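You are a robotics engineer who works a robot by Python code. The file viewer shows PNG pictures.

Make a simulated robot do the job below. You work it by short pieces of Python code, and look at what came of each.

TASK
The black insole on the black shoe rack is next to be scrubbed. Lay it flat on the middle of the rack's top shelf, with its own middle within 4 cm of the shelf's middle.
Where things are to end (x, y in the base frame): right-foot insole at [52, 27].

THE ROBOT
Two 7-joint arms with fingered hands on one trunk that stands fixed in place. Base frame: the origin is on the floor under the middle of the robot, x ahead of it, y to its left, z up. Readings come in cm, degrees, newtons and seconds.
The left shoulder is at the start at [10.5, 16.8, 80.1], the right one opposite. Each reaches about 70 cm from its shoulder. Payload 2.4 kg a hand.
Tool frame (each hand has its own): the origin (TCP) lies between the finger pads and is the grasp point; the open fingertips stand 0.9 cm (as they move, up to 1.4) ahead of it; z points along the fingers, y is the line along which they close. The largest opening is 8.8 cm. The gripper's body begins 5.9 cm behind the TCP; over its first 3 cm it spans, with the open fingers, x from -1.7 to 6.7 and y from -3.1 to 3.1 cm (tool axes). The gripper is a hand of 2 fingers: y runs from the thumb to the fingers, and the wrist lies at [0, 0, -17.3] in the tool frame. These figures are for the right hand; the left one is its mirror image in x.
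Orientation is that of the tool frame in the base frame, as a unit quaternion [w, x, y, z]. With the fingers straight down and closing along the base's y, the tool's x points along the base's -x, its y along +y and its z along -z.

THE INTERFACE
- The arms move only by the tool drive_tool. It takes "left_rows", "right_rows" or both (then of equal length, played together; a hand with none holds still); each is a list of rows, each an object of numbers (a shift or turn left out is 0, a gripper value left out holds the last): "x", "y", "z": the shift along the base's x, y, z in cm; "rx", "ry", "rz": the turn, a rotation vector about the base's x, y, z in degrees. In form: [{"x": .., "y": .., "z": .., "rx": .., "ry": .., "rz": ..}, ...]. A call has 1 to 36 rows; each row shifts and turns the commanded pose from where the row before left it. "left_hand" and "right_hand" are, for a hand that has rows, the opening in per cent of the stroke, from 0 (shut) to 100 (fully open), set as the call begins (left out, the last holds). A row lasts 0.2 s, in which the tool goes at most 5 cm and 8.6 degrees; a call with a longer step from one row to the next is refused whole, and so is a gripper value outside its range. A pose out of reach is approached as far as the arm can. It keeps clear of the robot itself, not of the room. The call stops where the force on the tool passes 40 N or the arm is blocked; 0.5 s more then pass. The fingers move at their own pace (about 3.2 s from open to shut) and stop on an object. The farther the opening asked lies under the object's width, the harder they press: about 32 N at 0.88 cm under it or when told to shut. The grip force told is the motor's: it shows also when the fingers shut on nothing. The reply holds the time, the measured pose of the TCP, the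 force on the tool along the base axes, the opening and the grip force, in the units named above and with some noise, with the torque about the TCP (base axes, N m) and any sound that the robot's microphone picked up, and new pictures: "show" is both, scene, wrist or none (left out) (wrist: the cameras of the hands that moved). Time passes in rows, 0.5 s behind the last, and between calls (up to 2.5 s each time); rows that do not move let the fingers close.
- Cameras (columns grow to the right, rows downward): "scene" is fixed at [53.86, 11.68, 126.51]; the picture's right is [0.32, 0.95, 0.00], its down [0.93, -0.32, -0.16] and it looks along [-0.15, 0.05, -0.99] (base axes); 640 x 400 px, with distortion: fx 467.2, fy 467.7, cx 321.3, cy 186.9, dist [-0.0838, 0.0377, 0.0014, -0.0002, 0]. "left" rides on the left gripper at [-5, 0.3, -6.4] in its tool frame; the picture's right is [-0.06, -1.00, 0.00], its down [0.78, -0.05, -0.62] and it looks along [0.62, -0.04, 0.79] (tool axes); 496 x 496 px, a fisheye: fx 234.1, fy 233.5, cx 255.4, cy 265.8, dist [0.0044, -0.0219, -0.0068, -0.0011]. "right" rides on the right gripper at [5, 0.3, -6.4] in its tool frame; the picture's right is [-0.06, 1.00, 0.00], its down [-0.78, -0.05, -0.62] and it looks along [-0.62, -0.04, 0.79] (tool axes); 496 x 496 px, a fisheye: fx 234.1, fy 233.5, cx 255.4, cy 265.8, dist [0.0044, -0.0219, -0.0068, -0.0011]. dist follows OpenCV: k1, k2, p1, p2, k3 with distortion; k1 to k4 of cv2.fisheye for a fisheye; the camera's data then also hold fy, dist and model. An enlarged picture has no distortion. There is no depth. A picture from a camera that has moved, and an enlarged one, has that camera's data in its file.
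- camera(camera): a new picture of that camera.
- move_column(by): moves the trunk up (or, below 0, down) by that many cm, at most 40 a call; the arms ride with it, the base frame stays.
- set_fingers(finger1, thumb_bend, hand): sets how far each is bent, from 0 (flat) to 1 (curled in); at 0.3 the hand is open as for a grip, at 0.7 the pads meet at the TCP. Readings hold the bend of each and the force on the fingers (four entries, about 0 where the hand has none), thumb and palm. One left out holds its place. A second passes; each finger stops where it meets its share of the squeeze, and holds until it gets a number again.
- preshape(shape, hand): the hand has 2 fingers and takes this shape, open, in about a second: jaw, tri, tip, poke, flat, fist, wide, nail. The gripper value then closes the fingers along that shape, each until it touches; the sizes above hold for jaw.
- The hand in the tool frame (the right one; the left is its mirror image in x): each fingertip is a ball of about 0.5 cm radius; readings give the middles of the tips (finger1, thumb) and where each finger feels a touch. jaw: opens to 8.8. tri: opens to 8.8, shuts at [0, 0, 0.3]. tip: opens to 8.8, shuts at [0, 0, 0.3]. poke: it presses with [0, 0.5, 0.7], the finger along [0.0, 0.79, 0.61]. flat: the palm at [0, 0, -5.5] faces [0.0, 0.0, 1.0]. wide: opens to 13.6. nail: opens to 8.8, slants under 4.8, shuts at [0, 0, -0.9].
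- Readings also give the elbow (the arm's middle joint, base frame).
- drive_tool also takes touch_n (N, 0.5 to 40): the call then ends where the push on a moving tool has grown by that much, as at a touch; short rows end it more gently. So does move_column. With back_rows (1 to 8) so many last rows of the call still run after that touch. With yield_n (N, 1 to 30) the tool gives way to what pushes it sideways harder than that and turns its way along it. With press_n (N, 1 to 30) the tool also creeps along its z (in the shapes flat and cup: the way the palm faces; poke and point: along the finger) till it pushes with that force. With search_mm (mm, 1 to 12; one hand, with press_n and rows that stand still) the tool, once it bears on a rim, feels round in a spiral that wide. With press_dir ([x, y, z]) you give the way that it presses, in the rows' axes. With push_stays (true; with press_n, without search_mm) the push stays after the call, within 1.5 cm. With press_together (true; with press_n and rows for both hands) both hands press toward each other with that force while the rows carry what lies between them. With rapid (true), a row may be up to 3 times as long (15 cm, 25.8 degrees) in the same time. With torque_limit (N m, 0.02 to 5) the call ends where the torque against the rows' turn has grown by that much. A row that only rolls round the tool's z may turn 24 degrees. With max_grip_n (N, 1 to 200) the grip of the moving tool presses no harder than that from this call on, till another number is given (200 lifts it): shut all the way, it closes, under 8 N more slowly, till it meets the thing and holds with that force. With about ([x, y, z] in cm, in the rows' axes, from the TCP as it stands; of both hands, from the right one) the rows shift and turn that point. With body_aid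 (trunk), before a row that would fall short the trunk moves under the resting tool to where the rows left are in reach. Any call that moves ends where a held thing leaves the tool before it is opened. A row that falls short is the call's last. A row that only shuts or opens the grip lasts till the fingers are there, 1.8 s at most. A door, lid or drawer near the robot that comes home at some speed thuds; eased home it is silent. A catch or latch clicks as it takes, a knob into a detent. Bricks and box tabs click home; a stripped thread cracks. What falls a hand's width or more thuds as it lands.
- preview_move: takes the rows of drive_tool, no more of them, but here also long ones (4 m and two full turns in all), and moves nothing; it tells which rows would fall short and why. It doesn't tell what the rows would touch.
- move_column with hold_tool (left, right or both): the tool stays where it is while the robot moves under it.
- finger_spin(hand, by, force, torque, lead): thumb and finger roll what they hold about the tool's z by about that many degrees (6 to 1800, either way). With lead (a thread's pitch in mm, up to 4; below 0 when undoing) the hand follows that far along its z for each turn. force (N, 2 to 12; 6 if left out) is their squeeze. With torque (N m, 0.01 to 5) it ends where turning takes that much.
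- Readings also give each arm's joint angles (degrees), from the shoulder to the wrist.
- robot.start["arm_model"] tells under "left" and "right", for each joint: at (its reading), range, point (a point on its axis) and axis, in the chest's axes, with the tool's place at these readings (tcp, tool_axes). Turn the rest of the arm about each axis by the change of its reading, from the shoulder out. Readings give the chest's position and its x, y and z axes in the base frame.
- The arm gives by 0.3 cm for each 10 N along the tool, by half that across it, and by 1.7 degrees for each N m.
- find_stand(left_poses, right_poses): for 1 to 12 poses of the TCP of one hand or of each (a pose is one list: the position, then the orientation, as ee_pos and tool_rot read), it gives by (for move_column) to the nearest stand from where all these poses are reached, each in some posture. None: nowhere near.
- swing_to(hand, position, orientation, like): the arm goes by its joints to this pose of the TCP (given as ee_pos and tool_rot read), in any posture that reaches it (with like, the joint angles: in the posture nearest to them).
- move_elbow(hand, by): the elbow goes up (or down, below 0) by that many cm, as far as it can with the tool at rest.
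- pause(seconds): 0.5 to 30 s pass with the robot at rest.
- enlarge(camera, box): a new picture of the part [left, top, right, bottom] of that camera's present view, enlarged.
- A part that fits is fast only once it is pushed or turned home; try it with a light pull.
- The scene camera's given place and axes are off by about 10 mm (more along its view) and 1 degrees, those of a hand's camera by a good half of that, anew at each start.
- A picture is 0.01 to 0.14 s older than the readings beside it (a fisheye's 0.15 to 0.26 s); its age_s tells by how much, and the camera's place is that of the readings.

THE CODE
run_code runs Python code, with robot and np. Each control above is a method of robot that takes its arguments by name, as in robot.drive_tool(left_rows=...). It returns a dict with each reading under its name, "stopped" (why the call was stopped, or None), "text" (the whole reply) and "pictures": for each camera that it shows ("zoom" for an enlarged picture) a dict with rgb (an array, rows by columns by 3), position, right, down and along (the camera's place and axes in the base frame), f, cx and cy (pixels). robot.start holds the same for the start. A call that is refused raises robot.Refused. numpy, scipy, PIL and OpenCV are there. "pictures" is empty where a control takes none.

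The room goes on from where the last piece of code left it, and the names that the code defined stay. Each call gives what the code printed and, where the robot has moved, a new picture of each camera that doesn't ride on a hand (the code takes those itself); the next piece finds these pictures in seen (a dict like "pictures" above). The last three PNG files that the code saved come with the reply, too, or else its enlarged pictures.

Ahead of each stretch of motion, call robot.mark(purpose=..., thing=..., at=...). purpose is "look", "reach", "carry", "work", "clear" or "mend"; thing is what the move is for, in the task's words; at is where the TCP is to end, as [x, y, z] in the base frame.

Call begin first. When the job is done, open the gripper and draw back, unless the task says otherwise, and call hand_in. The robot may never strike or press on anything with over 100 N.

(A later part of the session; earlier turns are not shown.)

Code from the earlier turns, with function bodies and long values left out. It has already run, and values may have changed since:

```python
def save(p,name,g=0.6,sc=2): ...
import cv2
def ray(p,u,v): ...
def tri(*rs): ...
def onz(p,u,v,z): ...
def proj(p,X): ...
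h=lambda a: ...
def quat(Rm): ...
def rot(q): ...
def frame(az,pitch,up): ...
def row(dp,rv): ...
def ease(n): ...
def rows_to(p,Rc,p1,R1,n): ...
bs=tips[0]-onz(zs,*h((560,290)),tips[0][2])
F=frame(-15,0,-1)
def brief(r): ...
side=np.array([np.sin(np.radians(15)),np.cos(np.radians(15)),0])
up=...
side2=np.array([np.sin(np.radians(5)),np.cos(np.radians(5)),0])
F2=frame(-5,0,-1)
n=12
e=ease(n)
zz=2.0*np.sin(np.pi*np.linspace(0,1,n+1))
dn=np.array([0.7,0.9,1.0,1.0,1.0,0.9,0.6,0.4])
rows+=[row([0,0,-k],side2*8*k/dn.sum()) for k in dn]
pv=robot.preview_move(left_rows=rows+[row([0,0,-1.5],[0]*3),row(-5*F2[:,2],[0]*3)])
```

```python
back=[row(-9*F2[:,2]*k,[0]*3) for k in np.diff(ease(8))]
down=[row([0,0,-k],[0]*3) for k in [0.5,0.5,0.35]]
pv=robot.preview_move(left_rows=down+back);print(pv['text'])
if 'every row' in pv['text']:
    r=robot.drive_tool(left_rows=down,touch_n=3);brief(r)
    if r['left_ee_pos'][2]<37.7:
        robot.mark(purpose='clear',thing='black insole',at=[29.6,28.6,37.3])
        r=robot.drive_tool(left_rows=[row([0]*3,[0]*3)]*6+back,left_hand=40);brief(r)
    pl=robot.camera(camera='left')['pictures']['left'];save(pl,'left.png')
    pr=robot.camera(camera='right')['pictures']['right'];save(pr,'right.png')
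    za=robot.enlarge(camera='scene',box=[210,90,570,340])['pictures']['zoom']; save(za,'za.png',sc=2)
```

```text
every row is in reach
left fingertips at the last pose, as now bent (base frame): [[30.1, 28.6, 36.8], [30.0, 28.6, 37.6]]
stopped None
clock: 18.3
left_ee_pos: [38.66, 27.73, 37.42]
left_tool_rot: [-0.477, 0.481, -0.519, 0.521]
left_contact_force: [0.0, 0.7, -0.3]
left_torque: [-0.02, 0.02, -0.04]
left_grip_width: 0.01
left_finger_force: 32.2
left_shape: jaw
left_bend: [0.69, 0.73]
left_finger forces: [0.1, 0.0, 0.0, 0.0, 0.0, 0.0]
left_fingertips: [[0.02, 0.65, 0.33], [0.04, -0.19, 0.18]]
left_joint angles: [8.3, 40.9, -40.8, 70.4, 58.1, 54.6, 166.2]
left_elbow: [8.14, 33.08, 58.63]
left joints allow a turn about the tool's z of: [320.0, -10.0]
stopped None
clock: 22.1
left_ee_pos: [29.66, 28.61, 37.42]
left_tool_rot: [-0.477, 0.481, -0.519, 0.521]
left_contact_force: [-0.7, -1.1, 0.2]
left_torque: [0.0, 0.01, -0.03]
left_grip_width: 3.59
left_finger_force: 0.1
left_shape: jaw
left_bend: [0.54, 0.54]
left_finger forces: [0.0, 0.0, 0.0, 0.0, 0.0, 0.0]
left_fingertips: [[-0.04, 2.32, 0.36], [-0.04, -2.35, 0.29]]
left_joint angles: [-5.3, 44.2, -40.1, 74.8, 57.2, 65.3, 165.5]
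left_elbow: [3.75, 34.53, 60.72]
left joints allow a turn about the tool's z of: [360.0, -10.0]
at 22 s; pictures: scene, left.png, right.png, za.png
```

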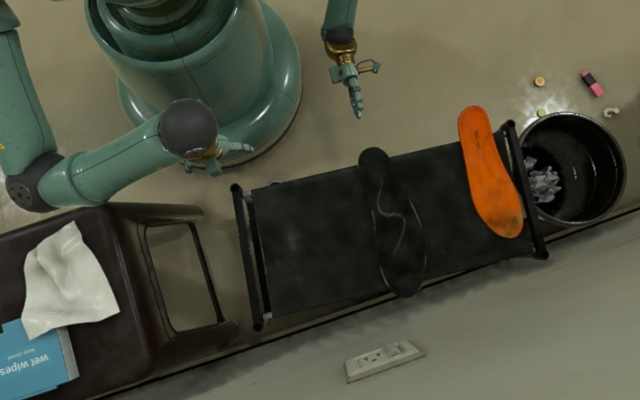

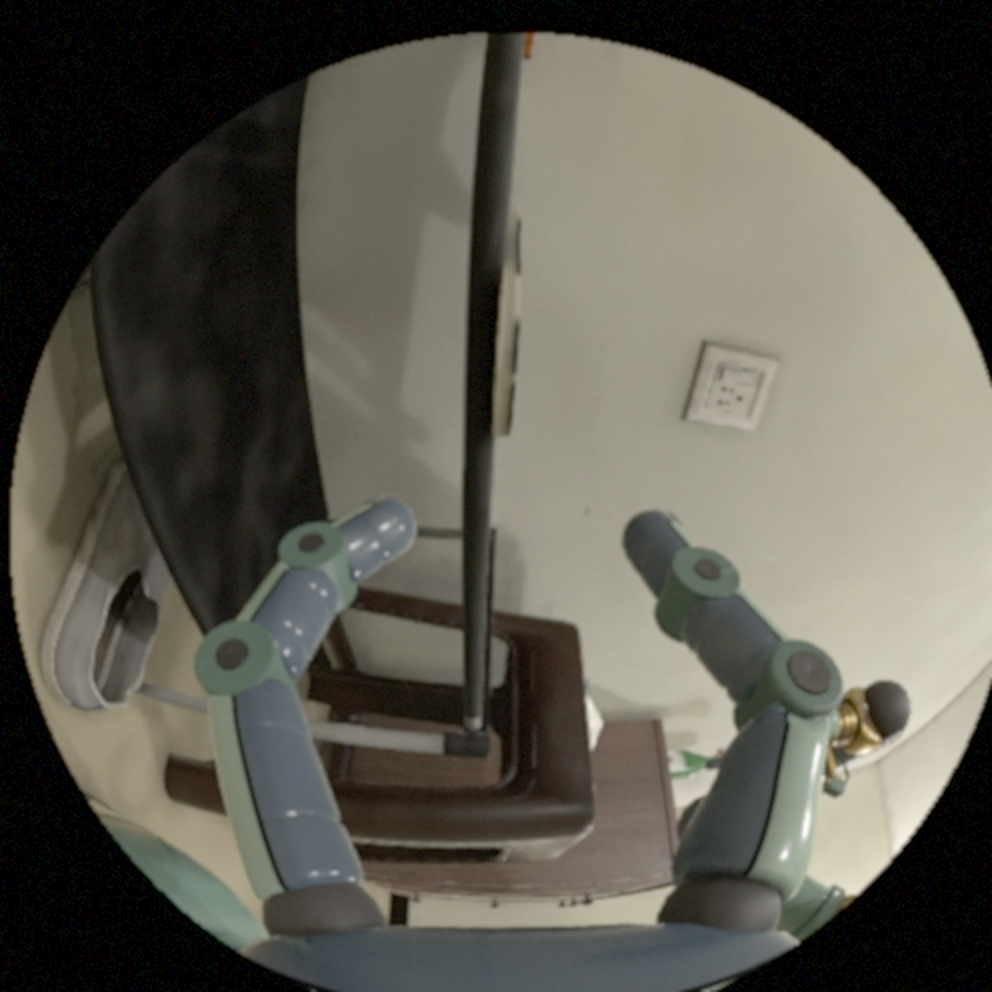

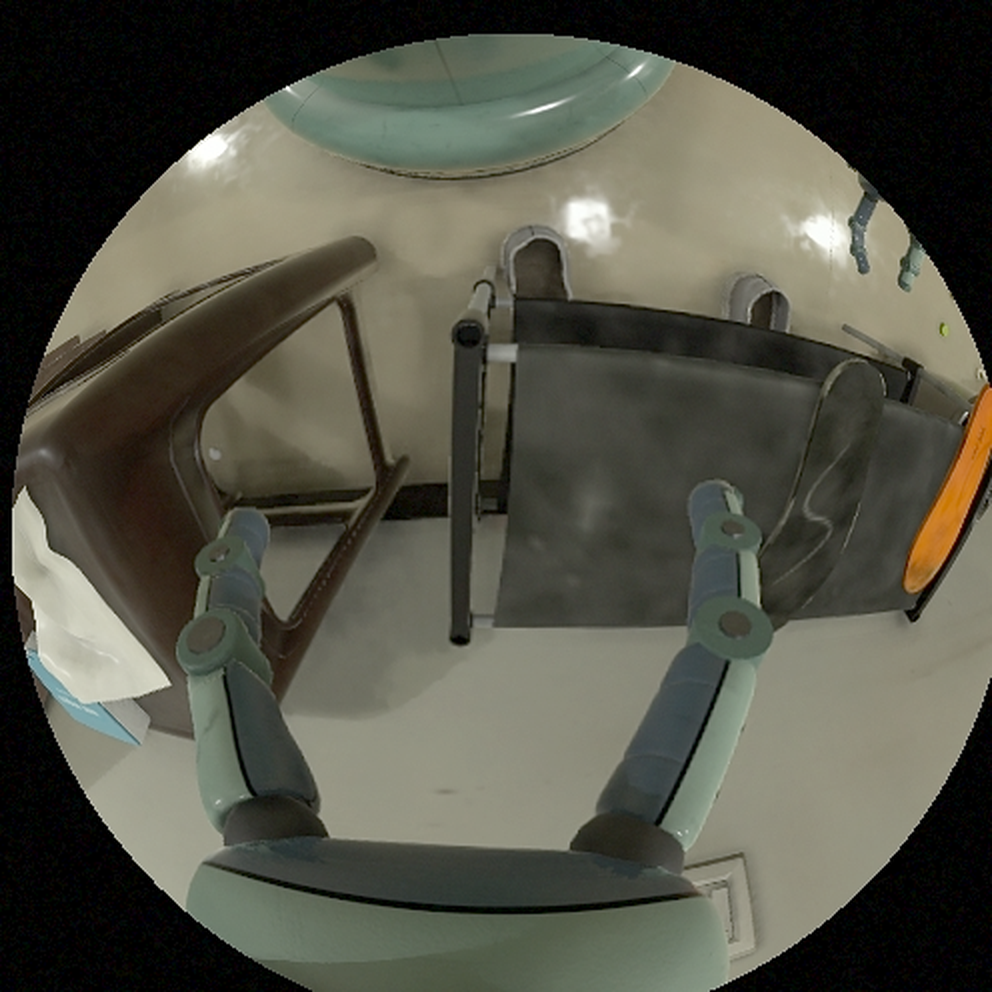

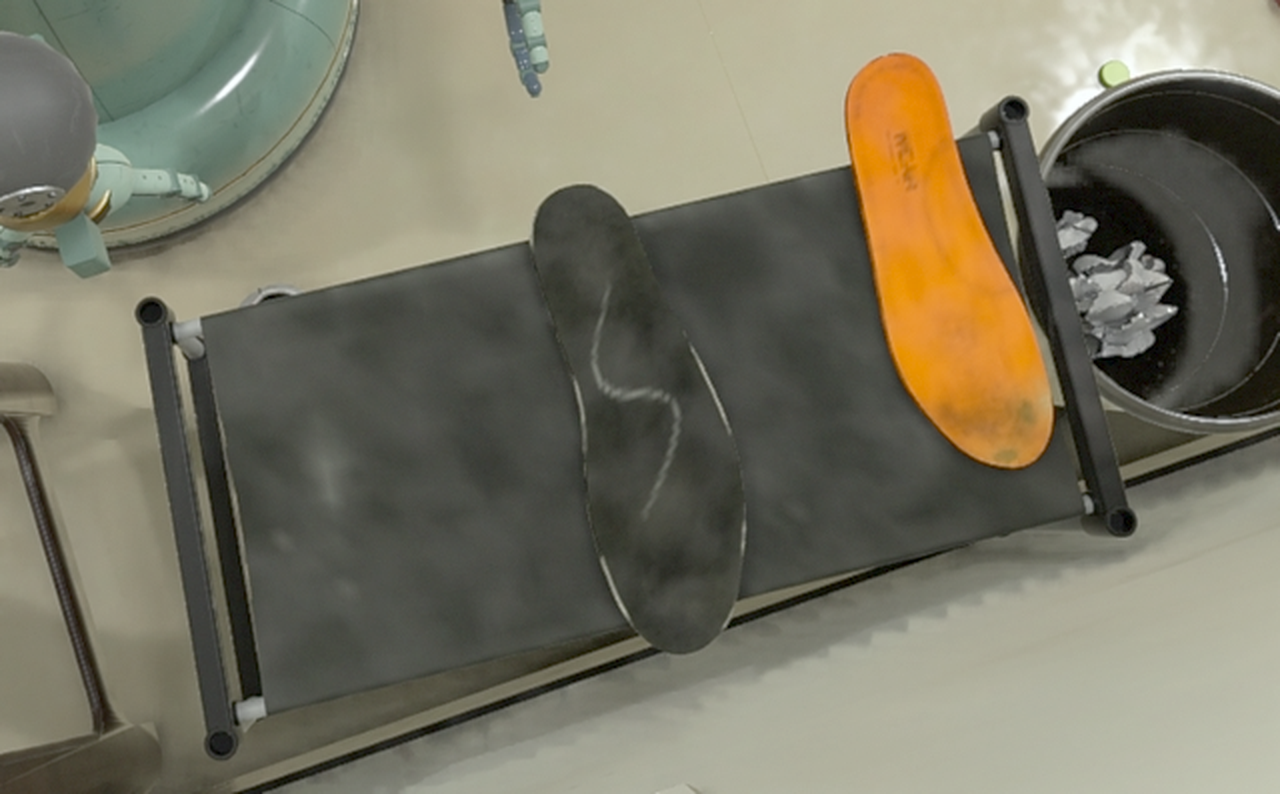

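```python
o=[(580,184),(610,194),(631,217),(655,275),(690,343),(720,405),(742,470),(746,530),(737,598),(715,640),(680,653),(645,640),(615,595),(592,535),(584,470),(578,400),(555,325),(531,245),(537,210),(555,190)]
O=np.array([onz(za,*h(a),37.3) for a in o]);M=cv2.moments(O[:,:2].astype(np.float32));c=np.array([M['m10'],M['m01']])/M['m00']
sh=np.mean([onz(za,*h(a),36.8) for a in [(201,317),(266,714),(1084,514),(993,131)]],0)[:2]
print('insole',c+bs[:2],'shelf',sh+bs[:2],'off',np.linalg.norm(c-sh))
```

```text
insole [52.828353   27.34604653] shelf [52.48705811 27.42036599] off 0.3492929775539418
at 22 s; pictures: none, as the robot has not moved
```

Request:
hand_in()

```text
Handed in.
```

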